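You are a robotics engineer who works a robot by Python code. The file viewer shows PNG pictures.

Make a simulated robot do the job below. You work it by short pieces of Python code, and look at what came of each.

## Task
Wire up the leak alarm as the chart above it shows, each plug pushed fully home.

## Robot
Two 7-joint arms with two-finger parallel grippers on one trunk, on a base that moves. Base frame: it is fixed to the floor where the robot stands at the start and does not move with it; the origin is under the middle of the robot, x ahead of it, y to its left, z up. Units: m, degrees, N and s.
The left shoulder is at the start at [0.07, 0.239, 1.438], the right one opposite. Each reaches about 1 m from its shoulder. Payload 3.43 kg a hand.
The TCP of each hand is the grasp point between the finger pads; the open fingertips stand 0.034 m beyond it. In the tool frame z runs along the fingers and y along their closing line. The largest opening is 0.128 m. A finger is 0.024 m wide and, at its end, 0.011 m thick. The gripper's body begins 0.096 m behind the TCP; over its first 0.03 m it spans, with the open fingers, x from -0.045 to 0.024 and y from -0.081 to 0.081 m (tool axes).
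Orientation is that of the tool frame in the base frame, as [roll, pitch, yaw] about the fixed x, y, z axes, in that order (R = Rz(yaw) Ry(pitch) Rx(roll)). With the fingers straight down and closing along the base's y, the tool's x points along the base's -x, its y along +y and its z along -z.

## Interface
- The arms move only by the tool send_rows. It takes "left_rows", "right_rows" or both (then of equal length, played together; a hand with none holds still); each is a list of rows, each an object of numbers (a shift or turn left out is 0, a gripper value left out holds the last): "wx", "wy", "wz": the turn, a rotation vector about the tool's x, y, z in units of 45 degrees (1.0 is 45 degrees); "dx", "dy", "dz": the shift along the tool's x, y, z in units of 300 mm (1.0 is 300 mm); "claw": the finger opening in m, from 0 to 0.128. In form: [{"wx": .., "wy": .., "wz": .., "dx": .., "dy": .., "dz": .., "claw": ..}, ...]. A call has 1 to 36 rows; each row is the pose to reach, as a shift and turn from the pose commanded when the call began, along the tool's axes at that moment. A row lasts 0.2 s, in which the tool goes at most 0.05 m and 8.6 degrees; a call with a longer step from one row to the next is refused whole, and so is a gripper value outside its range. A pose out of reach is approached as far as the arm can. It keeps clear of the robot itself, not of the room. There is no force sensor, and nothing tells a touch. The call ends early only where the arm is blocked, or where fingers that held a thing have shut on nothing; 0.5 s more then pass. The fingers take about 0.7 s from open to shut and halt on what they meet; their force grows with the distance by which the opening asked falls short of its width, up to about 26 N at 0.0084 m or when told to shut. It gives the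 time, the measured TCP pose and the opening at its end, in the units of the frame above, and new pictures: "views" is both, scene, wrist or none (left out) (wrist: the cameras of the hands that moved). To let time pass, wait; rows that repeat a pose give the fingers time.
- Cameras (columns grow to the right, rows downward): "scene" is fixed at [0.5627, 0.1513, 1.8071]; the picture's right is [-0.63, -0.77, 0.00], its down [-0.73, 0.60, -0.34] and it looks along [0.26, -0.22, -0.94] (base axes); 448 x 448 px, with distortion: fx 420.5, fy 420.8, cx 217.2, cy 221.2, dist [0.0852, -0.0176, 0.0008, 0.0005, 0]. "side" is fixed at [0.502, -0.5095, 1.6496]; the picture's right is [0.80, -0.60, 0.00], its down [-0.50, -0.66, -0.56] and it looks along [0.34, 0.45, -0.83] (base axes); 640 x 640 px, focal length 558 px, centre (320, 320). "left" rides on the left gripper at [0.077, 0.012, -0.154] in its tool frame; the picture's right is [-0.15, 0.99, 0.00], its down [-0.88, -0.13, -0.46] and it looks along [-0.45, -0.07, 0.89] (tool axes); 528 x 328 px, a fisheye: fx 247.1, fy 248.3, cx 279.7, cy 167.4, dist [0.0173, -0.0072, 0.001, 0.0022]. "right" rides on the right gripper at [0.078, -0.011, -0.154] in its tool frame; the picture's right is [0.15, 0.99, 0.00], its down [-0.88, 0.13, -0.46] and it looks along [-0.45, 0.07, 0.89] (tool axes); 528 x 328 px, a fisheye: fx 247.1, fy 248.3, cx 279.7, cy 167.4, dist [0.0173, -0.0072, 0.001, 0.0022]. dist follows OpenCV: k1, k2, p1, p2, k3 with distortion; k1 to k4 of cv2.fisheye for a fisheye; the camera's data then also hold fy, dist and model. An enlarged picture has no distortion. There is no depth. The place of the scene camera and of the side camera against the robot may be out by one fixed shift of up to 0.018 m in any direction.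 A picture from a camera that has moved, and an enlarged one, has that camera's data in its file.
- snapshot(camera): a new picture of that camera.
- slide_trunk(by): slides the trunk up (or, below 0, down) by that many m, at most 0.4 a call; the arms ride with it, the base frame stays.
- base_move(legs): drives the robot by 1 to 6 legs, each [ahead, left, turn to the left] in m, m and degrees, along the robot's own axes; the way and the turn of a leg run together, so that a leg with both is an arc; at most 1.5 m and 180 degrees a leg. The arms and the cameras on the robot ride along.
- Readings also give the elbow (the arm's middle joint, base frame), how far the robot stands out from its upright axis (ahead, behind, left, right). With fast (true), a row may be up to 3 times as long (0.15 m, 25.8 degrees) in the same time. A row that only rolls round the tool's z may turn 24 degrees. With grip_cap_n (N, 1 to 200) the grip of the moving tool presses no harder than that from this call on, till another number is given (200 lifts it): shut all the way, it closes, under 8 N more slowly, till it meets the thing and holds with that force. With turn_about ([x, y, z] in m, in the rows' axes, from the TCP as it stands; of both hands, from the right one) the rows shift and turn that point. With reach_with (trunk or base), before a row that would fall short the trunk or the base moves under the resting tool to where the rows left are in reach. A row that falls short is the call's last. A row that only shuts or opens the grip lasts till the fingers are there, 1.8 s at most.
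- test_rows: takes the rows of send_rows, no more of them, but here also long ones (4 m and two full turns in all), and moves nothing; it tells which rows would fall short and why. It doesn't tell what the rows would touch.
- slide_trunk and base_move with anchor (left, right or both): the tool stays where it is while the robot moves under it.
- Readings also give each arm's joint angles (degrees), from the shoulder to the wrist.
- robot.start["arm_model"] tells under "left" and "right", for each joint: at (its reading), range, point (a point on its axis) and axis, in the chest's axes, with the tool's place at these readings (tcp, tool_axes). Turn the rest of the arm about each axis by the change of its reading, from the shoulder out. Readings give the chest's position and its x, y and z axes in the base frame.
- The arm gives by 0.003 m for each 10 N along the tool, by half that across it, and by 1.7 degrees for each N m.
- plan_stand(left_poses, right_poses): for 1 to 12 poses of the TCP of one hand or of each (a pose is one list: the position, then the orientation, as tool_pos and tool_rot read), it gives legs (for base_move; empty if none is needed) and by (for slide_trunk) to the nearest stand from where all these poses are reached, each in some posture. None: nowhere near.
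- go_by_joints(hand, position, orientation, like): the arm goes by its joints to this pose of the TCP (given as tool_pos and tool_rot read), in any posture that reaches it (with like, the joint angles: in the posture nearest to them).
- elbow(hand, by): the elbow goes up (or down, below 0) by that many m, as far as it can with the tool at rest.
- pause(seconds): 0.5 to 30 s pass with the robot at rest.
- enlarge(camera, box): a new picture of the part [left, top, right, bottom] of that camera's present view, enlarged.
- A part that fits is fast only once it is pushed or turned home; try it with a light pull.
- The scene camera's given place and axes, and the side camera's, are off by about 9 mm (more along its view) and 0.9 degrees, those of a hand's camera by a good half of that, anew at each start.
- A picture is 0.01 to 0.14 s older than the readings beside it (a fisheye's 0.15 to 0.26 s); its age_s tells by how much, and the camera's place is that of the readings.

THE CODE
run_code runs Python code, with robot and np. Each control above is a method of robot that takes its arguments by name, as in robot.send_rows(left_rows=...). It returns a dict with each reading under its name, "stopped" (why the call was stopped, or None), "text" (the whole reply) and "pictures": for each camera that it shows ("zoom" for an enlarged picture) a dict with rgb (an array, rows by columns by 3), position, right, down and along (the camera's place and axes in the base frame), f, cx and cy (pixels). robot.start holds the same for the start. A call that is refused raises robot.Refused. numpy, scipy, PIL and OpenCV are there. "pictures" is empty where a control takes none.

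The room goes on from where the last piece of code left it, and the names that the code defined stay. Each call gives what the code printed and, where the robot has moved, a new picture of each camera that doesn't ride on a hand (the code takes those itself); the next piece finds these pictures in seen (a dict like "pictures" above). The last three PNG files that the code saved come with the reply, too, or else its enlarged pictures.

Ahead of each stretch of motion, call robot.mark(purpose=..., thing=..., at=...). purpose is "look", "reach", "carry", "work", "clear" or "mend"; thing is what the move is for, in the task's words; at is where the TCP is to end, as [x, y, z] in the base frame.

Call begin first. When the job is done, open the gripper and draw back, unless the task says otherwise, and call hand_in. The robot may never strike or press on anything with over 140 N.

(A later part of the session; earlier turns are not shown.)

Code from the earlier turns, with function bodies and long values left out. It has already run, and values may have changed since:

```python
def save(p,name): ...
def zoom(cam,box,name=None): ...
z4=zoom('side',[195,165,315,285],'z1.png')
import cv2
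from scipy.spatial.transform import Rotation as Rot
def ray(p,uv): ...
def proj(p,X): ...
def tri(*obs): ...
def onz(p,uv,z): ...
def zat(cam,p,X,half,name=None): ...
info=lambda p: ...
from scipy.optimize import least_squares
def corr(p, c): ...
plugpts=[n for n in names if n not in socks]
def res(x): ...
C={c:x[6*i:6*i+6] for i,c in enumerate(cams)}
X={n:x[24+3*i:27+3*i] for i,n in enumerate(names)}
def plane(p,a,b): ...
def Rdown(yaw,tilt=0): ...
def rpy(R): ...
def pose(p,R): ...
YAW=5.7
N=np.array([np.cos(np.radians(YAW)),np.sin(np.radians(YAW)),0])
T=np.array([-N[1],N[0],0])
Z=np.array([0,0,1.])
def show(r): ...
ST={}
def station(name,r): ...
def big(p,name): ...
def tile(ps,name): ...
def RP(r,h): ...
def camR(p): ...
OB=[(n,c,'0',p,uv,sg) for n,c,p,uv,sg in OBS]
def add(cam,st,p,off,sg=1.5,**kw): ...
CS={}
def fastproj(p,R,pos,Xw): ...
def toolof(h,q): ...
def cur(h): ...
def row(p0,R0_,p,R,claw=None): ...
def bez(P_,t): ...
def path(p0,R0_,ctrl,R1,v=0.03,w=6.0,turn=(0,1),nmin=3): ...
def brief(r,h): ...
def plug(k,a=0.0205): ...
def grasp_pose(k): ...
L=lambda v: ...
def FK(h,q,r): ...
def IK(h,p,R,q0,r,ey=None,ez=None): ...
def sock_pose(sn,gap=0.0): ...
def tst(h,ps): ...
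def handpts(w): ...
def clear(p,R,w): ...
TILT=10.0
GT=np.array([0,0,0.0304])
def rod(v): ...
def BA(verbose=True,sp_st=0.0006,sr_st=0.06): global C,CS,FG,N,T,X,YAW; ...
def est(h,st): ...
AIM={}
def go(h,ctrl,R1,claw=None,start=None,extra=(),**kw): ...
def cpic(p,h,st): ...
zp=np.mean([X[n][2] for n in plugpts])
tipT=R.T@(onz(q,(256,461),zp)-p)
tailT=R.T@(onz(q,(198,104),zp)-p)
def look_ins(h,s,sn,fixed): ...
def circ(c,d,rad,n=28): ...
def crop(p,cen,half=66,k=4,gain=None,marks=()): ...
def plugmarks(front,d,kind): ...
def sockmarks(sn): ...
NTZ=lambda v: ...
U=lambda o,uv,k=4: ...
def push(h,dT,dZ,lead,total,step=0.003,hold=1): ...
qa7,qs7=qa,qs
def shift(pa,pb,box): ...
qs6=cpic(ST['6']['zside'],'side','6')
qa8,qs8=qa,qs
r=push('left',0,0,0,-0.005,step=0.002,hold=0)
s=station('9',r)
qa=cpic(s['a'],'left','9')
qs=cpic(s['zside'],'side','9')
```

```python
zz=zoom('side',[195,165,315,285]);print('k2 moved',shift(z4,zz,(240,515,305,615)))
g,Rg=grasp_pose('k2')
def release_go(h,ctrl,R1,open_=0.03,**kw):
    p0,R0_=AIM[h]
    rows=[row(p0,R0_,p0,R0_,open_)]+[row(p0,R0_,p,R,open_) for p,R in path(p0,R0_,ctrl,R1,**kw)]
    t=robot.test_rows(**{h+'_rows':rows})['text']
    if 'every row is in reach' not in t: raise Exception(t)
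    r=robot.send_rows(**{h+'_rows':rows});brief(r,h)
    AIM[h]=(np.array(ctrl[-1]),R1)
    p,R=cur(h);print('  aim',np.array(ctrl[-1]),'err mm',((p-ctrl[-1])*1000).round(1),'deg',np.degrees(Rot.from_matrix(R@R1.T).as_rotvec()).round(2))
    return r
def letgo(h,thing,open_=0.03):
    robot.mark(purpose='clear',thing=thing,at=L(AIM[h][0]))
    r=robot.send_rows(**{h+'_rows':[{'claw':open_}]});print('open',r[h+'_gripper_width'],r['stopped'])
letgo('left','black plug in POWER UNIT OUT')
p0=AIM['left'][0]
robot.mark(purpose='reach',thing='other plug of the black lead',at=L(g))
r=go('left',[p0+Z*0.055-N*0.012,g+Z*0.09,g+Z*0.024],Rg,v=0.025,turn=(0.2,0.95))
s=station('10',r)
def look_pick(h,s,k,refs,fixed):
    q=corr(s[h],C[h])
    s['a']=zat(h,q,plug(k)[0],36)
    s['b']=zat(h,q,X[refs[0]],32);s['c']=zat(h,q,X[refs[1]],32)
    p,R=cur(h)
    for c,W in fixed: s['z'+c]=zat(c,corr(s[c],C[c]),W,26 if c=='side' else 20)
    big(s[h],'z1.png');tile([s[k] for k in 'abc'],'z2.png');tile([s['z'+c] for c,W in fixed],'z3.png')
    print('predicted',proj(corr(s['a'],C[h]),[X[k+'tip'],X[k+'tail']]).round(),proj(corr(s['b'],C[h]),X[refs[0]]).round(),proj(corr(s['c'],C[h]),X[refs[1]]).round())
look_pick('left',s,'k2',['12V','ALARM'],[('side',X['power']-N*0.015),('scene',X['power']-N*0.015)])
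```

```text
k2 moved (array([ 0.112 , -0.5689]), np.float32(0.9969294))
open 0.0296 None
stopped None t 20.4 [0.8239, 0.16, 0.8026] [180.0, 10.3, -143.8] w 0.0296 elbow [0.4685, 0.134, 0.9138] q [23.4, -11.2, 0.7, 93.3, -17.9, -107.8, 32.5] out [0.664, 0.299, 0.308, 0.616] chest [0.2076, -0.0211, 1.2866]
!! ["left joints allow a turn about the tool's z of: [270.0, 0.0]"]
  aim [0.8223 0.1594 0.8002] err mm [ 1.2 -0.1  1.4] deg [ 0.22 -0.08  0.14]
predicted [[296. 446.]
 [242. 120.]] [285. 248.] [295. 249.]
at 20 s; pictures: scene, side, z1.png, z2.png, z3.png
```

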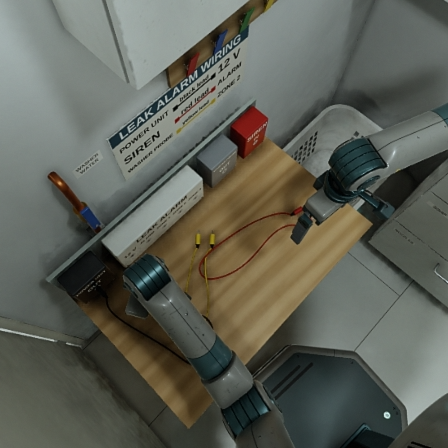

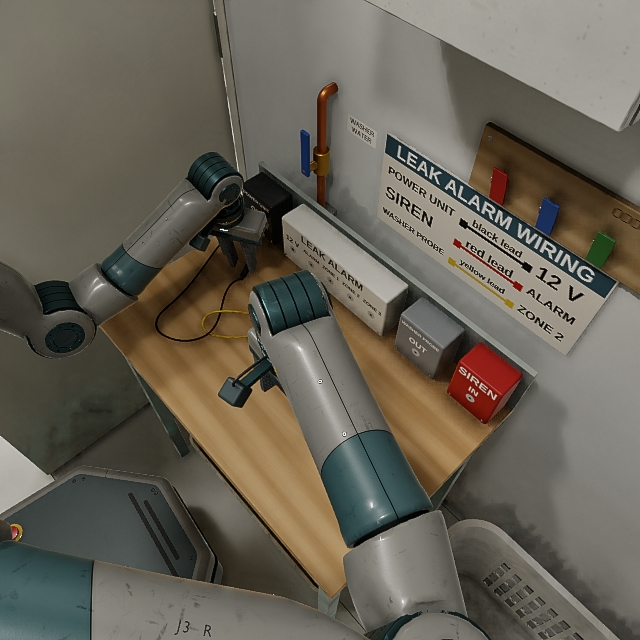

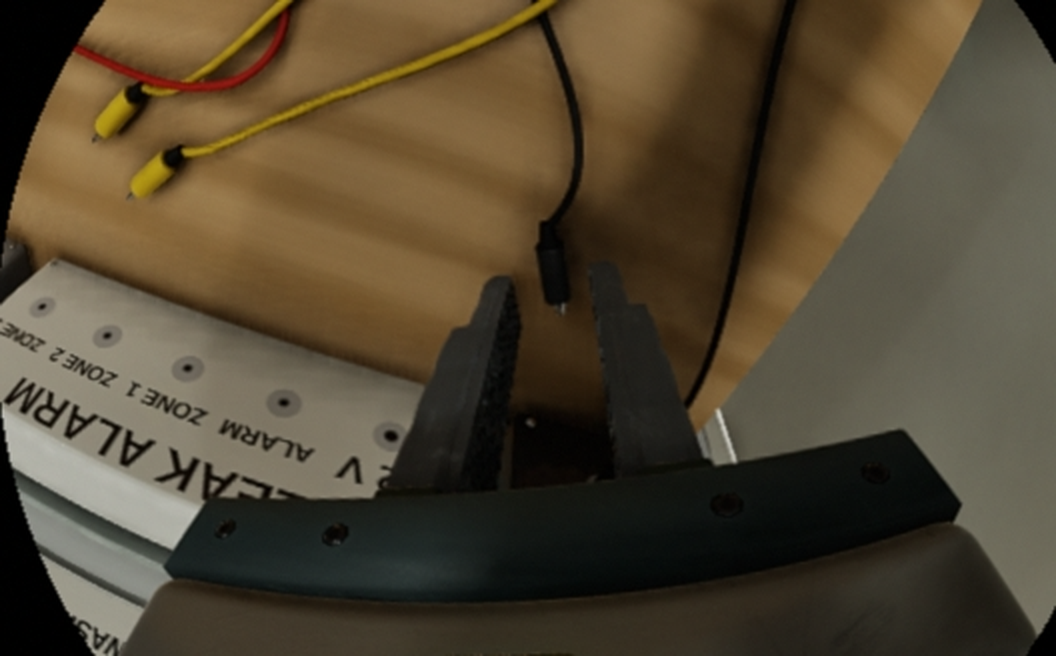

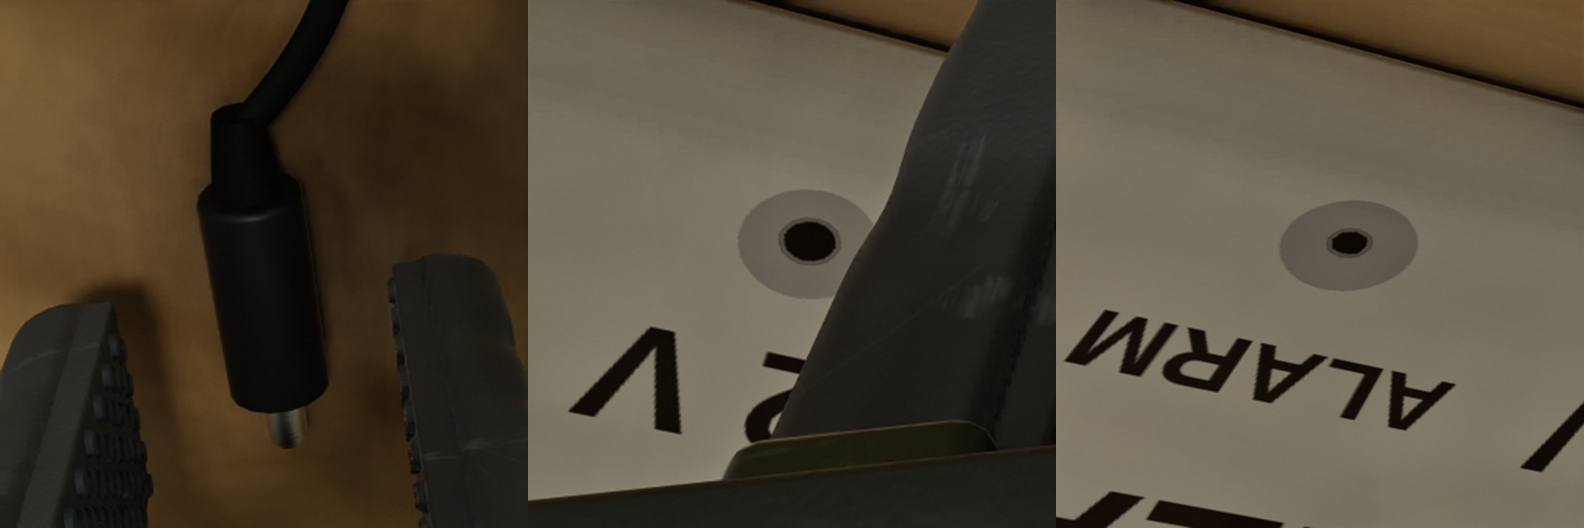

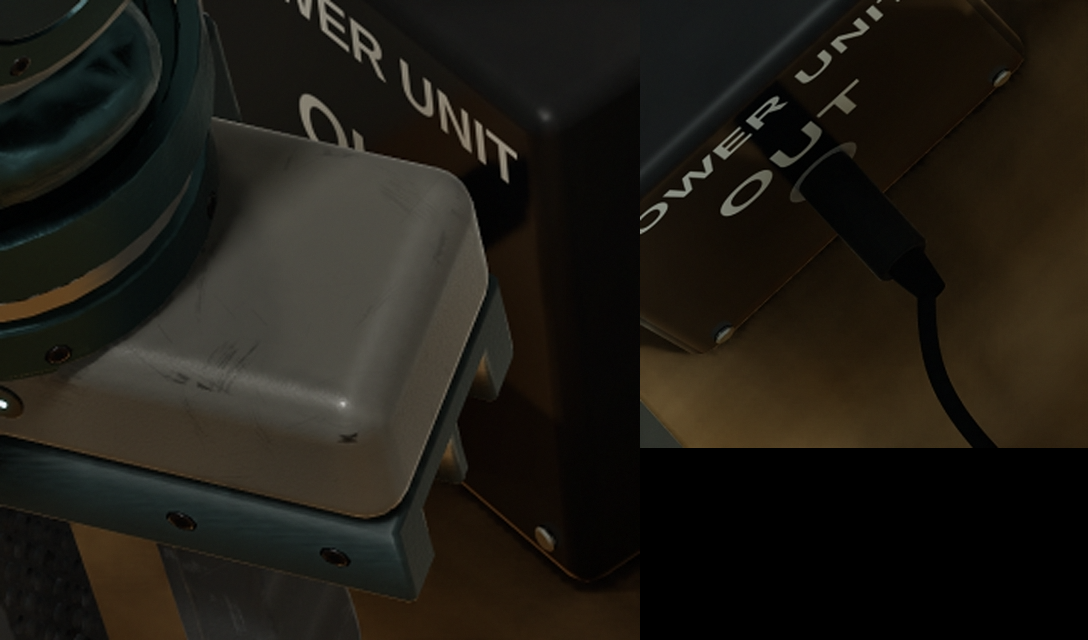

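```python
def locate(h,st):
    ob=[o for o in OB if o[1]==h and o[2]==st];q0=ST[st][h];Rc=camR(q0)
    pr,Rr=RP(ST[st]['r'],h)
    def f(x):
        r=[]
        for n,c,_,p,uv,sg in ob: r+=list((proj(corr(p,C[h]+x),X[n])-uv)/sg)
        p,R=toolof(h,corr(q0,x))
        return r+list(x[:3]/0.001)+list(x[3:]/np.radians(0.08))+list((p-pr)/0.0012)+list(Rot.from_matrix(R@Rr.T).as_rotvec()/np.radians(0.12))
    sol=least_squares(f,np.zeros(6),x_scale=0.001);CS[(h,st)]=sol.x
    print('station',st,(sol.x[:3]*1000).round(1),np.degrees(sol.x[3:]).round(2),'res',(sol.fun[:2*len(ob)]*1.5).round(1))
    return est(h,st)
def pick(h,st,tipuv,tailuv,new,refs,thing,dz=0.0002):
    s=ST[st];p,R=locate(h,st);q=cpic(s['a'],h,st)
    tp,tl=onz(q,tipuv,zp),onz(q,tailuv,zp);d=(tp-tl)/np.linalg.norm(tp-tl);y=np.degrees(np.arctan2(d[1],d[0]))
    Rg=Rdown(y,TILT);g=tl+d*0.021-Rg@GT+Z*dz
    print('plug',tl,tp,y,np.linalg.norm(tp-tl),'move',(g-p)*1000)
    robot.mark(purpose='reach',thing=thing,at=L(g))
    r=go(h,[g+Z*0.012,g],Rg,start=(p,R),v=0.01,extra=[0.0])
    s=station(new,r);q=corr(s[h],C[h]);p,R=cur(h)
    s['a']=zat(h,q,p+R@GT,36);s['b']=zat(h,q,X[refs[0]],32);s['c']=zat(h,q,X[refs[1]],32)
    tile([s[k] for k in 'abc'],'z2.png')
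    return s
zp=np.mean([X[n][2] for n in plugpts]);print(zp)
s=ST['10']
add('left','10',s['b'],1,V12=(809,244));add('left','10',s['c'],2,ALARM=(1348.5,245.5))
s=pick('left','10',(289,448),(238,114),'11',['12V','ALARM'],'other plug of the black lead')
```

```text
0.7462438462414616
station 10 [ 0.5  0.3 -0.1] [-0.04  0.   -0.04] res [ 0.1  0.2 -0.  -0.3]
plug [0.8099 0.1504 0.7462] [0.8491 0.1781 0.7462] 35.19153415252473 0.04798745644933848 move [ -0.8163  -0.3624 -25.5675]
stopped None t 22.1 [0.8233, 0.1603, 0.7779] [-179.8, 9.9, -144.8] w 0.0119 elbow [0.4635, 0.1394, 0.9131] q [22.2, -10.8, 1.1, 90.8, -16.8, -104.2, 32.3] out [0.663, 0.299, 0.308, 0.616] chest [0.2075, -0.021, 1.2866]
!! ["left joints allow a turn about the tool's z of: [270.0, 0.0]"]
  aim [0.8228 0.1595 0.7764] err mm [ 0.1  0.6 -1.1] deg [-0.17 -0.01 -0.11]
at 22 s; pictures: scene, side, z2.png
```

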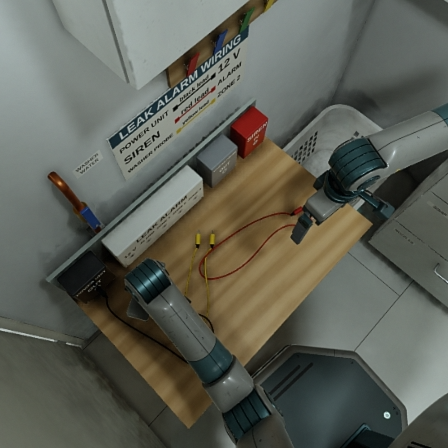

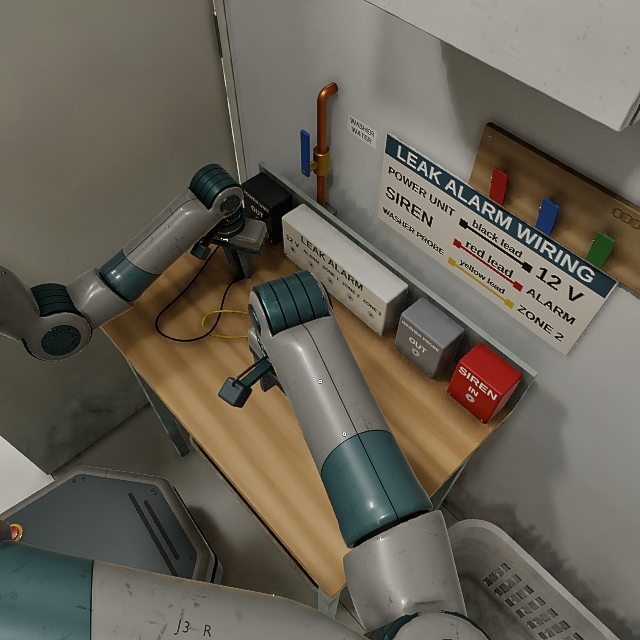

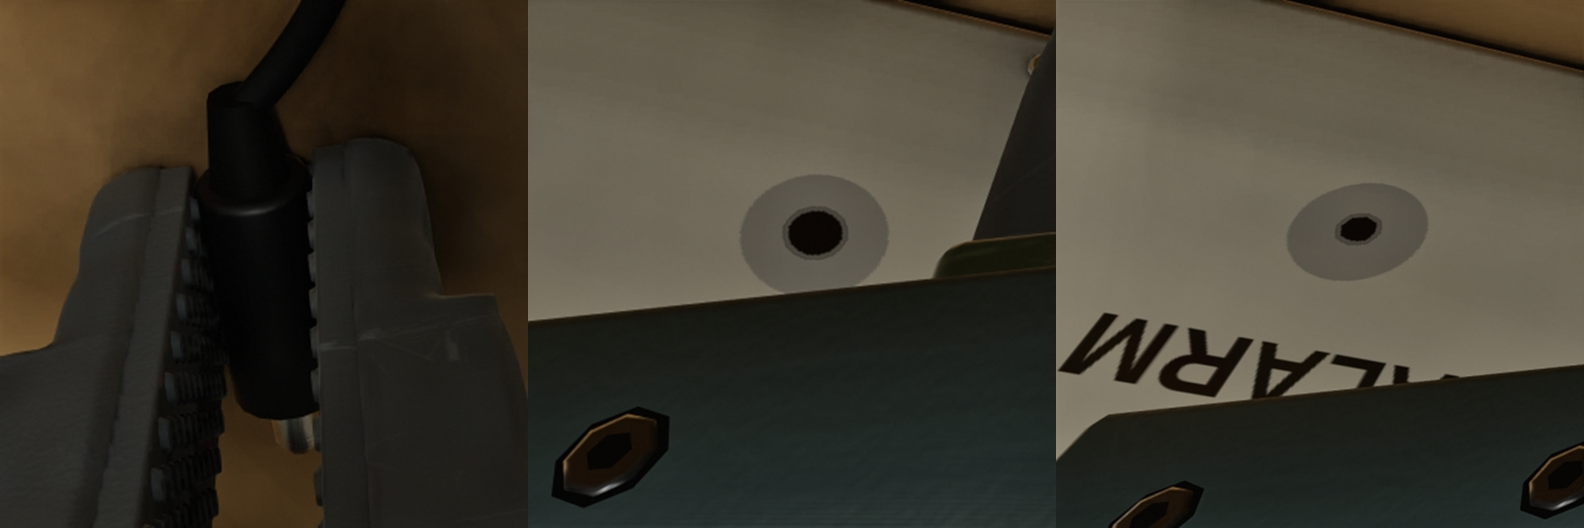

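```python
def carry(h,st,tipuv,tailuv,sn,new,thing,fixed,ctrl=None,gap=0.004,bias=(0,0),**kw):
    global tipT,tailT
    s=ST[st];p,R=locate(h,st);q=cpic(s['a'],h,st)
    tipT=R.T@(onz(q,tipuv,zp)-p);tailT=R.T@(onz(q,tailuv,zp)-p);print('in hand',tipT,tailT,np.linalg.norm(tipT-tailT))
    Ri=Rdown(YAW,TILT);e=X[sn]-N*gap-Ri@tipT+T*bias[0]+Z*bias[1]
    robot.mark(purpose='carry',thing=thing,at=L(e))
    c=[p+Z*0.04,e-N*0.045+Z*0.005,e] if ctrl is None else ctrl(p,e)
    r=go(h,c,Ri,start=(p,R),**{**dict(v=0.022,turn=(0.1,0.9)),**kw})
    s=station(new,r);look_ins(h,s,sn,fixed)
    ims=[]
    for c,k in [(h,'a')]+[(c,'z'+c) for c in fixed]:
        q=corr(s[k],C[c]);cen=proj(q,X[sn]-N*0.003);s['o'+c]=(int(cen[0]-66),int(cen[1]-66));ims.append(crop(q,cen))
    tile(ims,'z1.png')
    return s
add('left','11',s['b'],1,V12=(814,236));add('left','11',s['c'],2,ALARM=(1357.5,232))
s=carry('left','11',(300,455),(237,93),'12V','12','plug of the black lead, to 12 V',['side'],bias=(0.0003,0.0003))
```

```text
station 11 [ 0.3  0.6 -0.5] [-0.    0.01 -0.03] res [ 0.1 -0.   0.  -0.1]
in hand [-0.0267  0.0001  0.035 ] [0.0215 0.0002 0.0266] 0.0489128948323347
stopped None t 24.5 [0.89, 0.118, 0.8132] [-179.9, 10.1, -174.4] w 0.012 elbow [0.5281, 0.155, 0.9451] q [31.7, -7.9, -4.8, 81.1, -6.5, -103.4, 11.8] out [0.714, 0.299, 0.305, 0.616] chest [0.208, -0.0211, 1.2866]
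!! ["left joints allow a turn about the tool's z of: [230.0, -30.0]"]
  aim [0.8889 0.1213 0.8152] err mm [ 0.6 -4.4 -3.1] deg [-0.06  0.07 -0.1 ]
crop origin 197 208 scale 4
crop origin 301 217 scale 4
at 24 s; pictures: scene, side, z2.png, z3.png, z1.png
```

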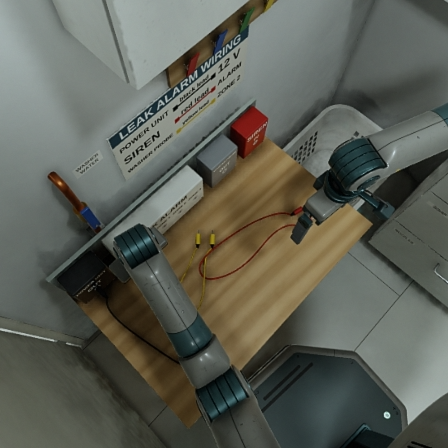

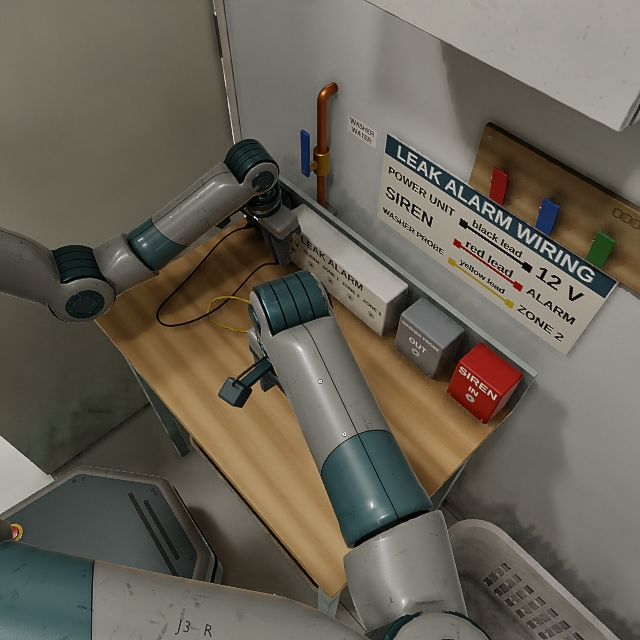

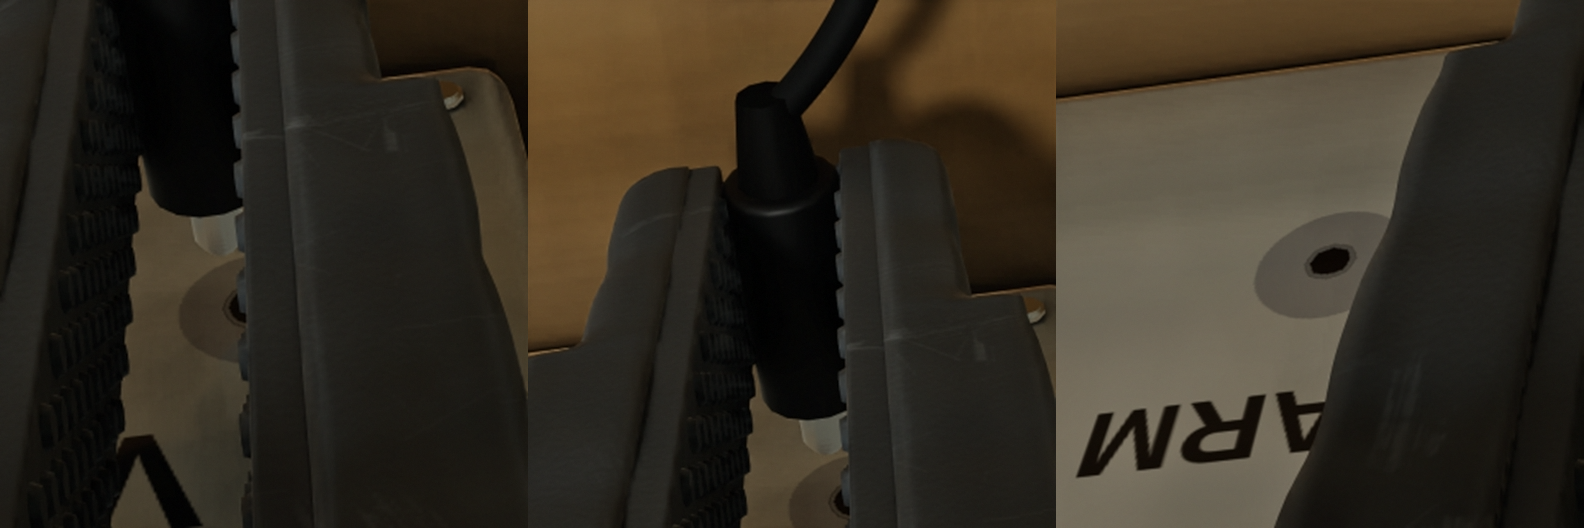

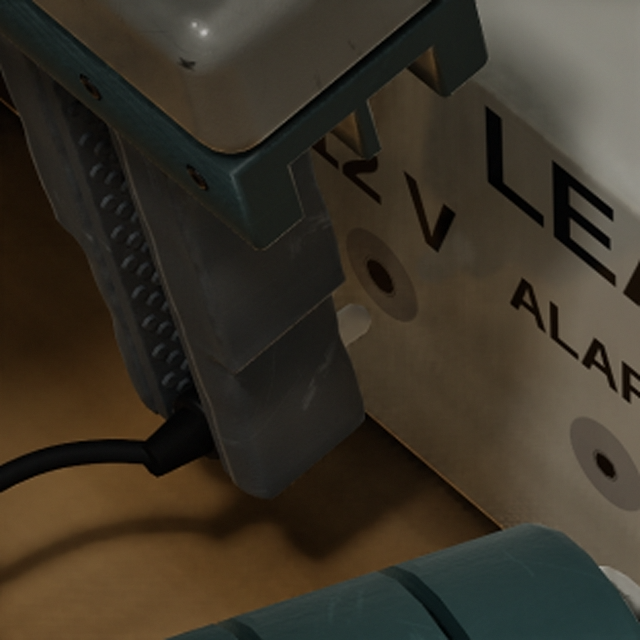

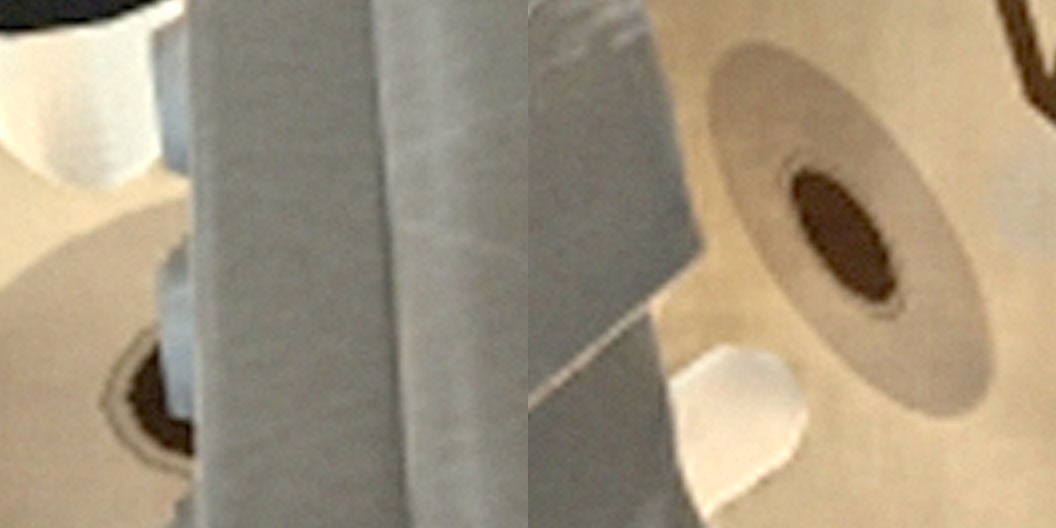

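```python
add('left','12',s['c'],2,2,ALARM=(1329,265))
p,R=locate('left','12');print(NTZ(p+R@tipT-X['12V']),NTZ(p-AIM['left'][0]))
qa=cpic(s['a'],'left','12');qs=cpic(s['zside'],'side','12')
A,ea=tri((qa,U(s['oleft'],(85,94))),(qs,U(s['oside'],(219,403))))
B,eb=tri((qa,U(s['oleft'],(234,386))),(qs,U(s['oside'],(315,235))))
print(NTZ(A-B),ea,eb,NTZ(B-X['12V']))
Tl,et=tri((cpic(s['b'],'left','12'),(766-528,94)),(qs,(153,461)))
print(NTZ(A-Tl),et,R.T@(A-p),R.T@(Tl-p))
for st in ['4','5','6','9','10','11','12']:
    r_=ST[st]['r'];print(st,(FK('left',r_['left_joint angles'],ST['11']['r'])[0]-np.array(r_['left_tool_pos']))*1000)
```

```text
station 12 [ 0.6 -1.2 -0. ] [-0.03  0.01  0.01] res [ 0.1 -1. ]
[-4.7383 -3.4428 -3.4714] [-0.7155 -3.6599 -3.7466]
[-8.0715 -2.7107 -2.5833] [0.0004 0.0004] [0.0001 0.0001] [-0.7905 -0.4988  0.647 ]
[44.5519 -0.1332  0.9093] [0.0004 0.0004] [-0.0229  0.0003  0.0328] [0.0211 0.0003 0.0259]
4 [-5.5958  0.7748  1.4585]
5 [-4.5502  1.5931  2.2373]
6 [-6.0671  0.7563  3.7014]
9 [-5.6134  1.4724  1.9191]
10 [-4.444   0.7373  1.2906]
11 [-4.4353  1.2059  0.3666]
12 [-6.2437  1.9988  1.7955]
at 24 s; pictures: none, as the robot has not moved
```

```python
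def look2(h,new,r,sn,fixed):
    s=station(new,r);look_ins(h,s,sn,fixed);ims=[]
    for c,k in [(h,'a')]+[(c,'z'+c) for c in fixed]:
        q=corr(s[k],C[c]);cen=proj(q,X[sn]-N*0.003);s['o'+c]=(int(cen[0]-66),int(cen[1]-66));ims.append(crop(q,cen))
    tile(ims,'z1.png');return s
AIM['left']=(p,R)
robot.mark(purpose='work',thing='push the black plug home in 12 V',at=L(p+N*0.016+T*0.0028+Z*0.0027))
r=go('left',[p+N*0.0025+T*0.0028+Z*0.0027],R,nmin=2)
s=look2('left','13',r,'12V',['side'])
```

```text
stopped None t 25.3 [0.8925, 0.1217, 0.8165] [-179.9, 10.1, -174.4] w 0.012 elbow [0.5289, 0.1596, 0.9458] q [32.3, -7.6, -4.6, 81.0, -6.3, -103.7, 11.5] out [0.716, 0.299, 0.305, 0.616] chest [0.208, -0.0211, 1.2866]
!! ["left joints allow a turn about the tool's z of: [230.0, -30.0]"]
  aim [0.8907 0.1206 0.8141] err mm [0.4 2.5 2.3] deg [ 0.   -0.    0.13]
crop origin 201 213 scale 4
crop origin 301 217 scale 4
at 25 s; pictures: scene, side, z2.png, z3.png, z1.png
```

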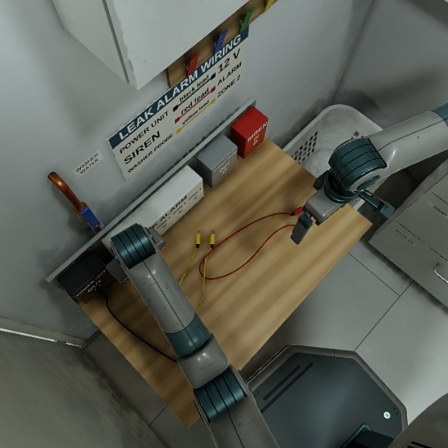

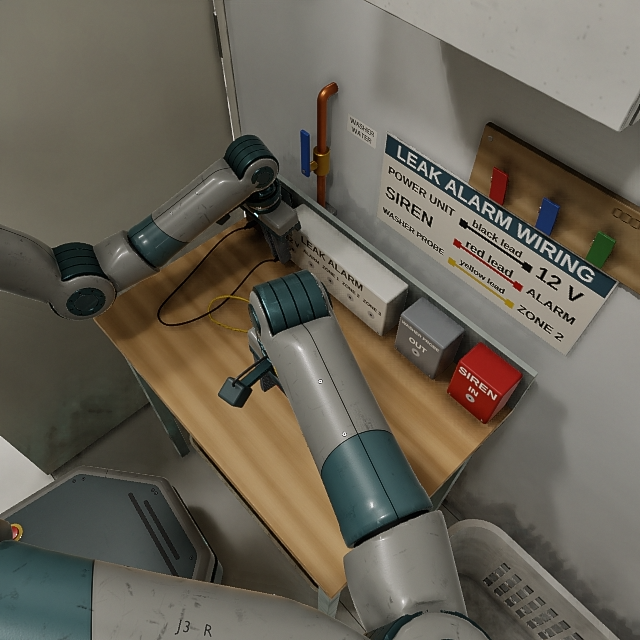

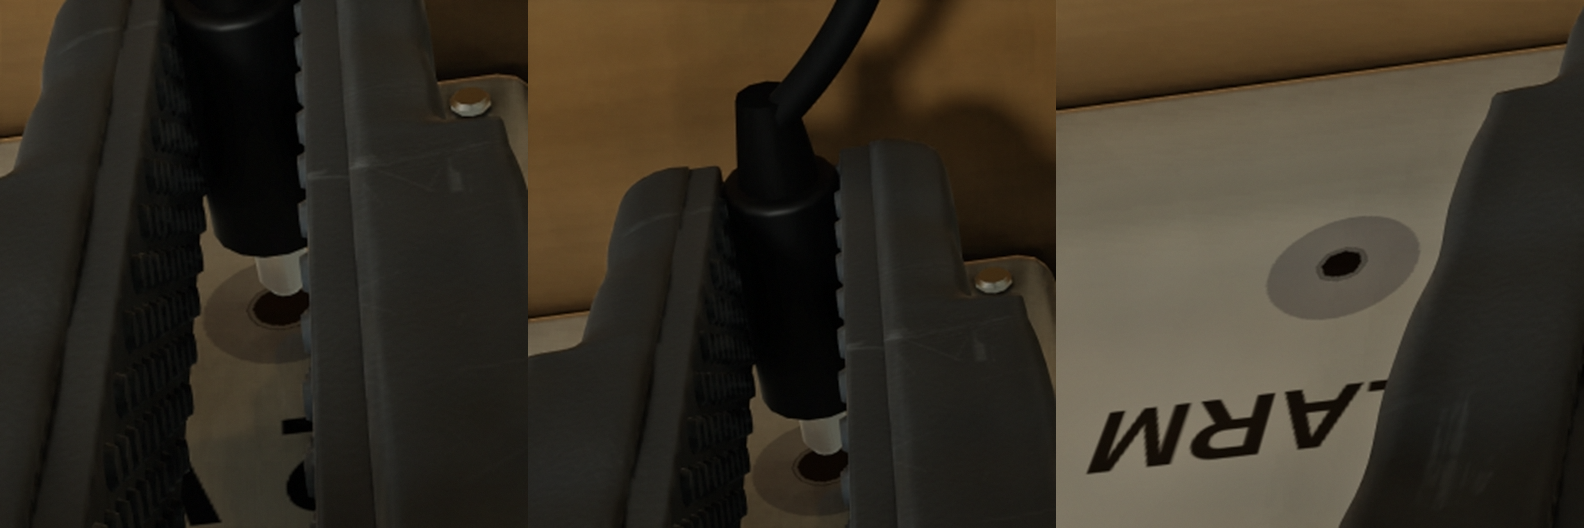

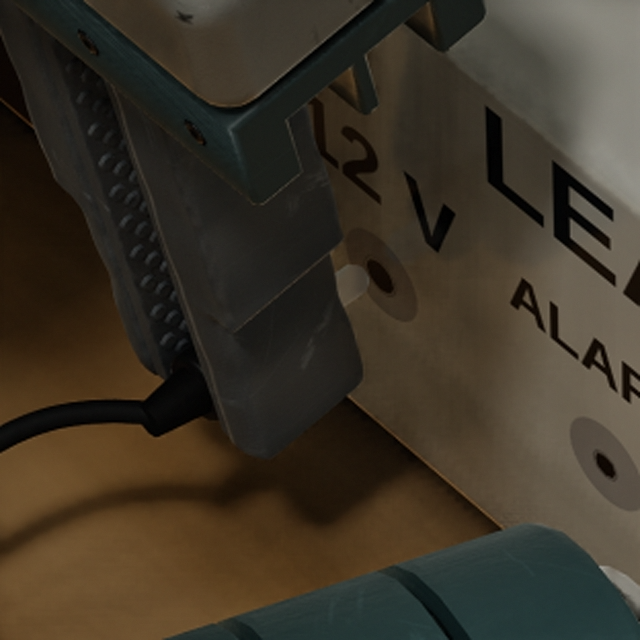

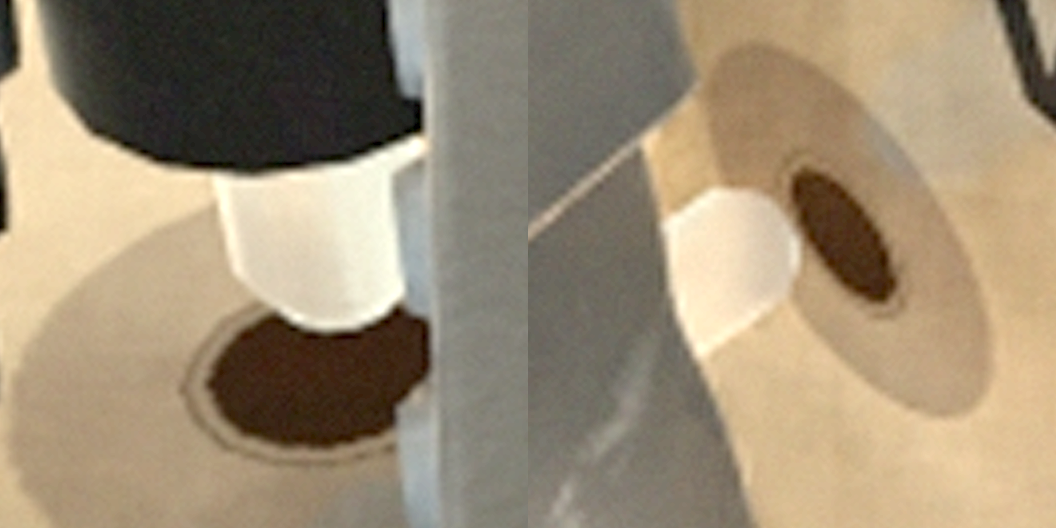

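```python
add('left','13',s['c'],2,1.5,ALARM=(1343,268))
p,R=locate('left','13');print(NTZ(p+R@tipT-X['12V']),NTZ(p-AIM['left'][0]))
qa=cpic(s['a'],'left','13');qs=cpic(s['zside'],'side','13')
A,ea=tri((qa,U(s['oleft'],(322,236))),(qs,U(s['oside'],(210,246))))
B,eb=tri((qa,U(s['oleft'],(320,372))),(qs,U(s['oside'],(315,235))))
print(NTZ(A-B),ea,eb,NTZ(B-X['12V']))
print(shift(ST['12']['zside'],s['zside'],(135,420,200,480)))
```

```text
station 13 [-1.1 -1.   0.3] [-0.02 -0.05  0.04] res [-0.3 -0.6]
[-2.3141  0.6977  0.7491] [-0.0884  1.3112  1.5068]
[-5.2504  0.9707  1.7026] [0.0007 0.0007] [0.0001 0.0001] [-0.5383 -0.1846  0.1909]
(array([ -1.4172, -39.9842]), np.float32(0.9970066))
at 25 s; pictures: none, as the robot has not moved
```

```python
AIM['left']=(p,R)
r=push('left',-0.0008,-0.0011,0.001,0.0173)
s=station('14',r);look_ins('left',s,'12V',['side'])
def look_home(h,s,sn,fixed):
    ims=[]
    for c,k in [(h,'a')]+[(c,'z'+c) for c in fixed]:
        q=corr(s[k],C[c]);ims.append(crop(q,proj(q,X[sn]-N*0.002),88,3))
    tile(ims,'z1.png')
look_home('left',s,'12V',['side'])
print(shift(ST['13']['zside'],s['zside'],(135,380,200,440)))
```

```text
stopped None t 27.2 [0.9058, 0.1222, 0.8155] [-179.9, 9.1, -174.2] w 0.012 elbow [0.5465, 0.1616, 0.9573] q [34.7, -7.5, -4.1, 76.3, -5.9, -102.5, 11.5] out [0.731, 0.299, 0.305, 0.616] chest [0.2083, -0.0215, 1.2873]
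!! ["left joints allow a turn about the tool's z of: [230.0, -40.0]"]
  aim [0.9078 0.1229 0.8145] err NTZ [-3.2  0.4 -1.3] [-2.1 -0.5  1. ]
crop origin 179 203 scale 3
crop origin 284 192 scale 3
(array([ 60.0207, -30.2597]), np.float32(0.99255955))
at 27 s; pictures: scene, side, z2.png, z3.png, z1.png
```

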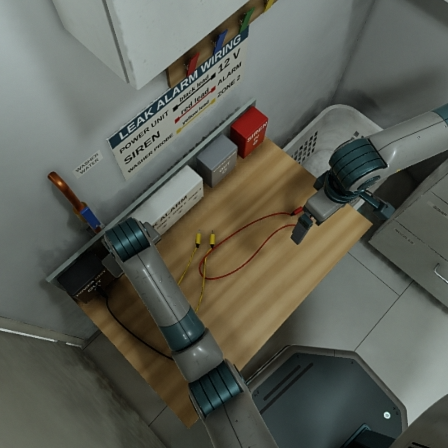

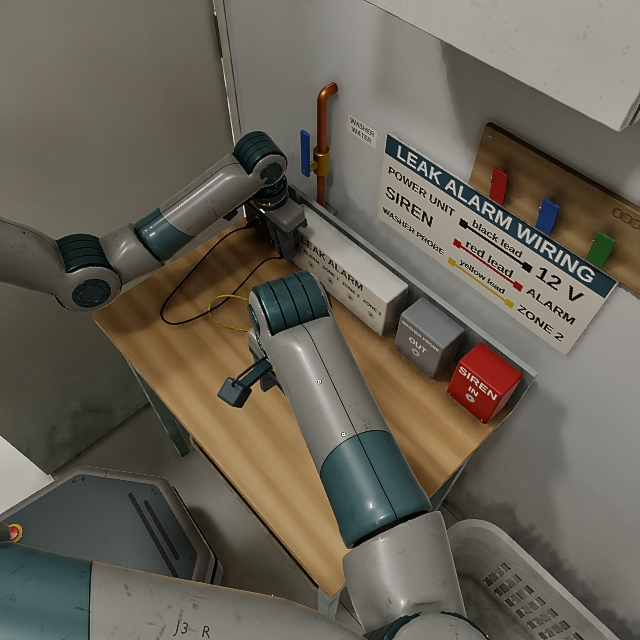

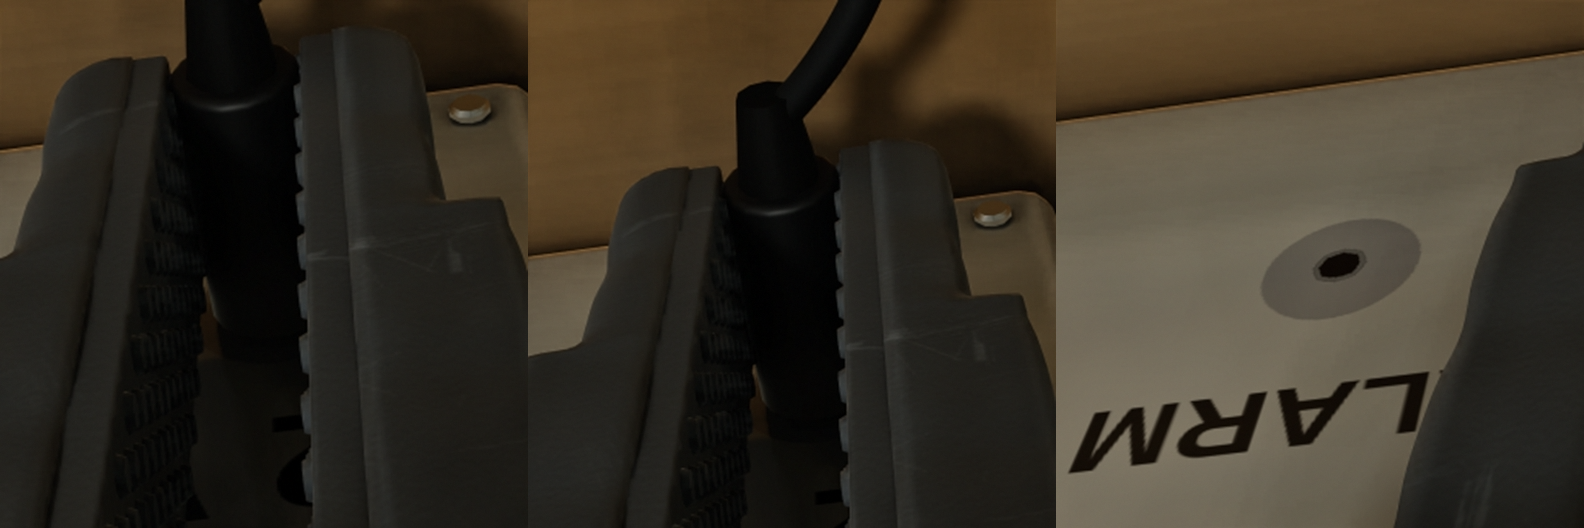

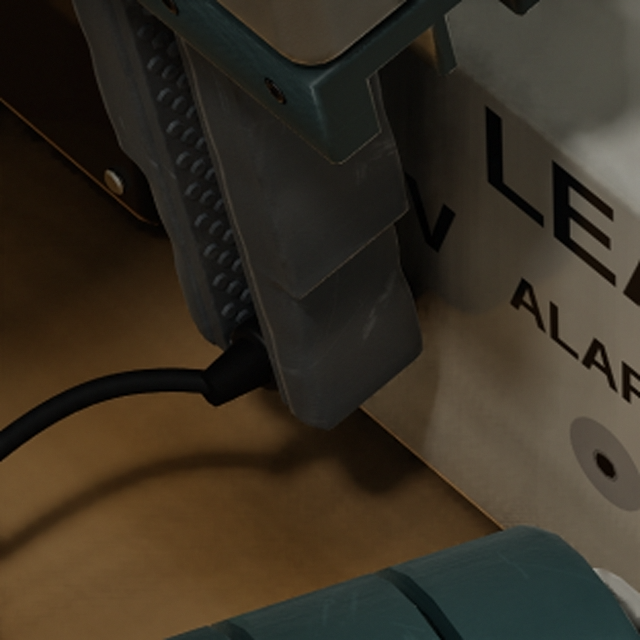

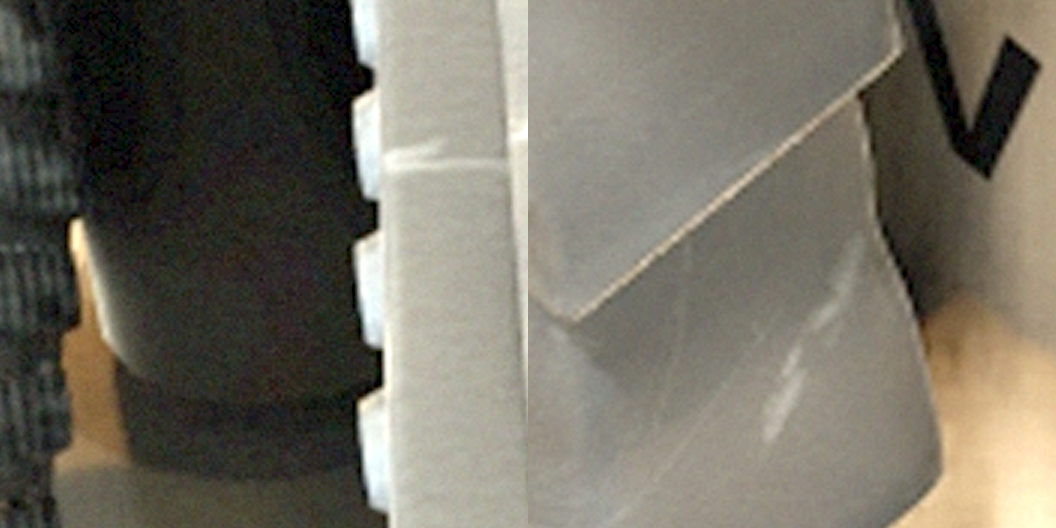

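```python
r=push('left',0,0,0,0.003,step=0.0015,hold=0)
s=station('15',r);look_ins('left',s,'12V',['side']);look_home('left',s,'12V',['side'])
print(shift(ST['14']['zside'],s['zside'],(195,350,260,410)))
print('in hand',shift(ST['14']['b'],s['b'],(200,70,260,170)),shift(ST['14']['b'],s['b'],(320,120,420,190)))
```

```text
stopped None t 27.7 [0.906, 0.1222, 0.8156] [179.9, 8.8, -174.4] w 0.012 elbow [0.544, 0.1594, 0.9583] q [34.9, -7.5, -4.1, 75.8, -5.9, -102.5, 11.6] out [0.732, 0.299, 0.305, 0.616] chest [0.2063, -0.021, 1.2879]
!! ["left joints allow a turn about the tool's z of: [230.0, -50.0]"]
  aim [0.9108 0.1232 0.8145] err NTZ [-5.6  0.3  1. ] [-4.9 -0.5  1.1]
crop origin 178 202 scale 3
crop origin 284 192 scale 3
(array([ 0.8407, -0.9056]), np.float32(0.9954002))
in hand (array([-0.1769, -0.3904]), np.float32(0.9566802)) (array([-0.0336, -0.4404]), np.float32(0.9897842))
at 28 s; pictures: scene, side, z2.png, z3.png, z1.png
```

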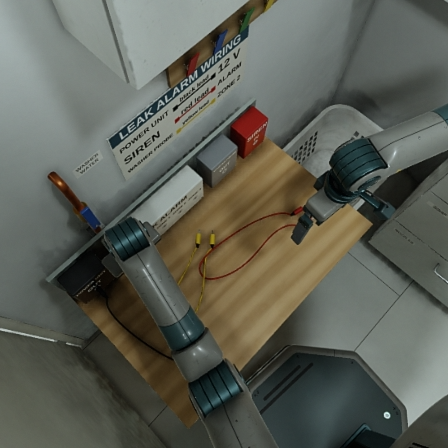

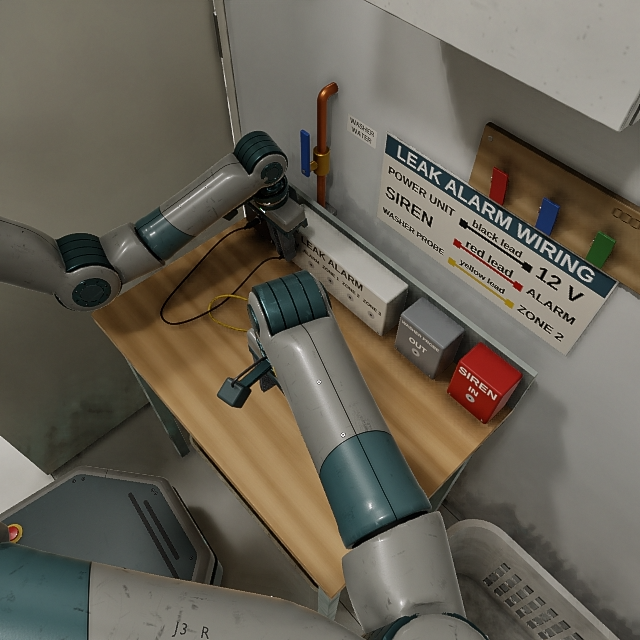

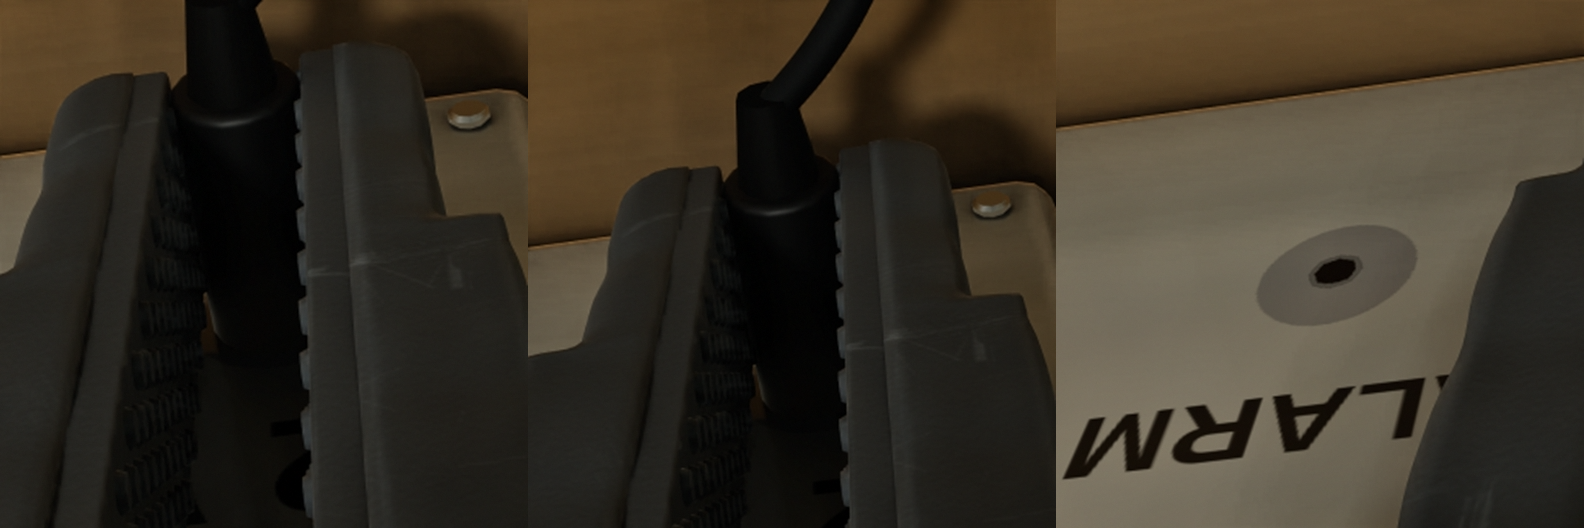

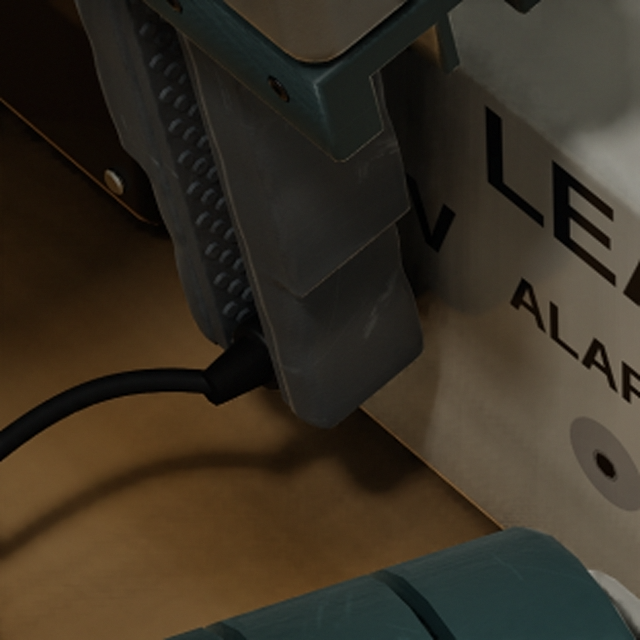

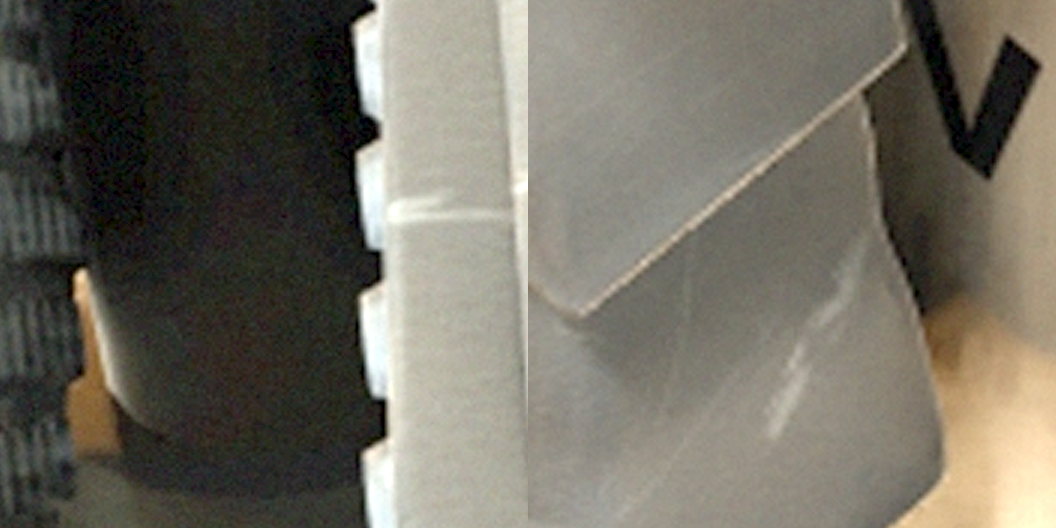

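```python
robot.mark(purpose='work',thing='light pull on the black plug in 12 V',at=L(AIM['left'][0]-N*0.007))
r=push('left',0,0,0,-0.007,step=0.0025,hold=1)
s=station('16',r);look_ins('left',s,'12V',['side']);look_home('left',s,'12V',['side'])
print(shift(ST['15']['zside'],s['zside'],(195,350,260,410)))
p0,R0_=AIM['left']
for e,yaw,tl in[((0.80,0.29,0.87),5,20),((0.82,0.30,0.87),0,18),((0.78,0.30,0.88),0,30)]:
    e=np.array(e);R=Rdown(yaw,tl);q=IK('left',e,R,np.array(r['left_joint angles']),r)
    print(tst('left',path(p0,R0_,[p0+Z*0.06-N*0.02,e],R)),q.round(),FK('left',q,r)[2][3],clear(e,R,0.06))
```

```text
stopped None t 28.6 [0.9056, 0.1223, 0.8153] [-179.9, 9.5, -174.4] w 0.012 elbow [0.5415, 0.1605, 0.9581] q [34.2, -7.5, -4.2, 77.2, -6.0, -102.4, 11.5] out [0.73, 0.299, 0.305, 0.616] chest [0.2091, -0.0211, 1.2882]
!! ["left joints allow a turn about the tool's z of: [230.0, -40.0]"]
  aim [0.9038 0.1225 0.8145] err NTZ [ 1.4 -0.6 -0.4] [ 1.8 -0.3  0.8]
crop origin 179 197 scale 3
crop origin 284 192 scale 3
(array([0.0371, 1.1005]), np.float32(0.9986339))
every row is in reach [  19.    5.    6.  111.    4. -111.    1.] [0.4445 0.2603 0.8964] [0.0846 0.1682 0.08   0.0899]
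every row is in reach [  22.    7.    6.  106.    7. -111.   -4.] [0.4658 0.2759 0.9083] [0.061  0.1603 0.069  0.09  ]
every row is in reach [  12.    7.    8.  120.    9. -103.   -3.] [0.3937 0.2763 0.8799] [0.0954 0.1885 0.069  0.1006]
at 29 s; pictures: scene, side, z2.png, z3.png, z1.png
```

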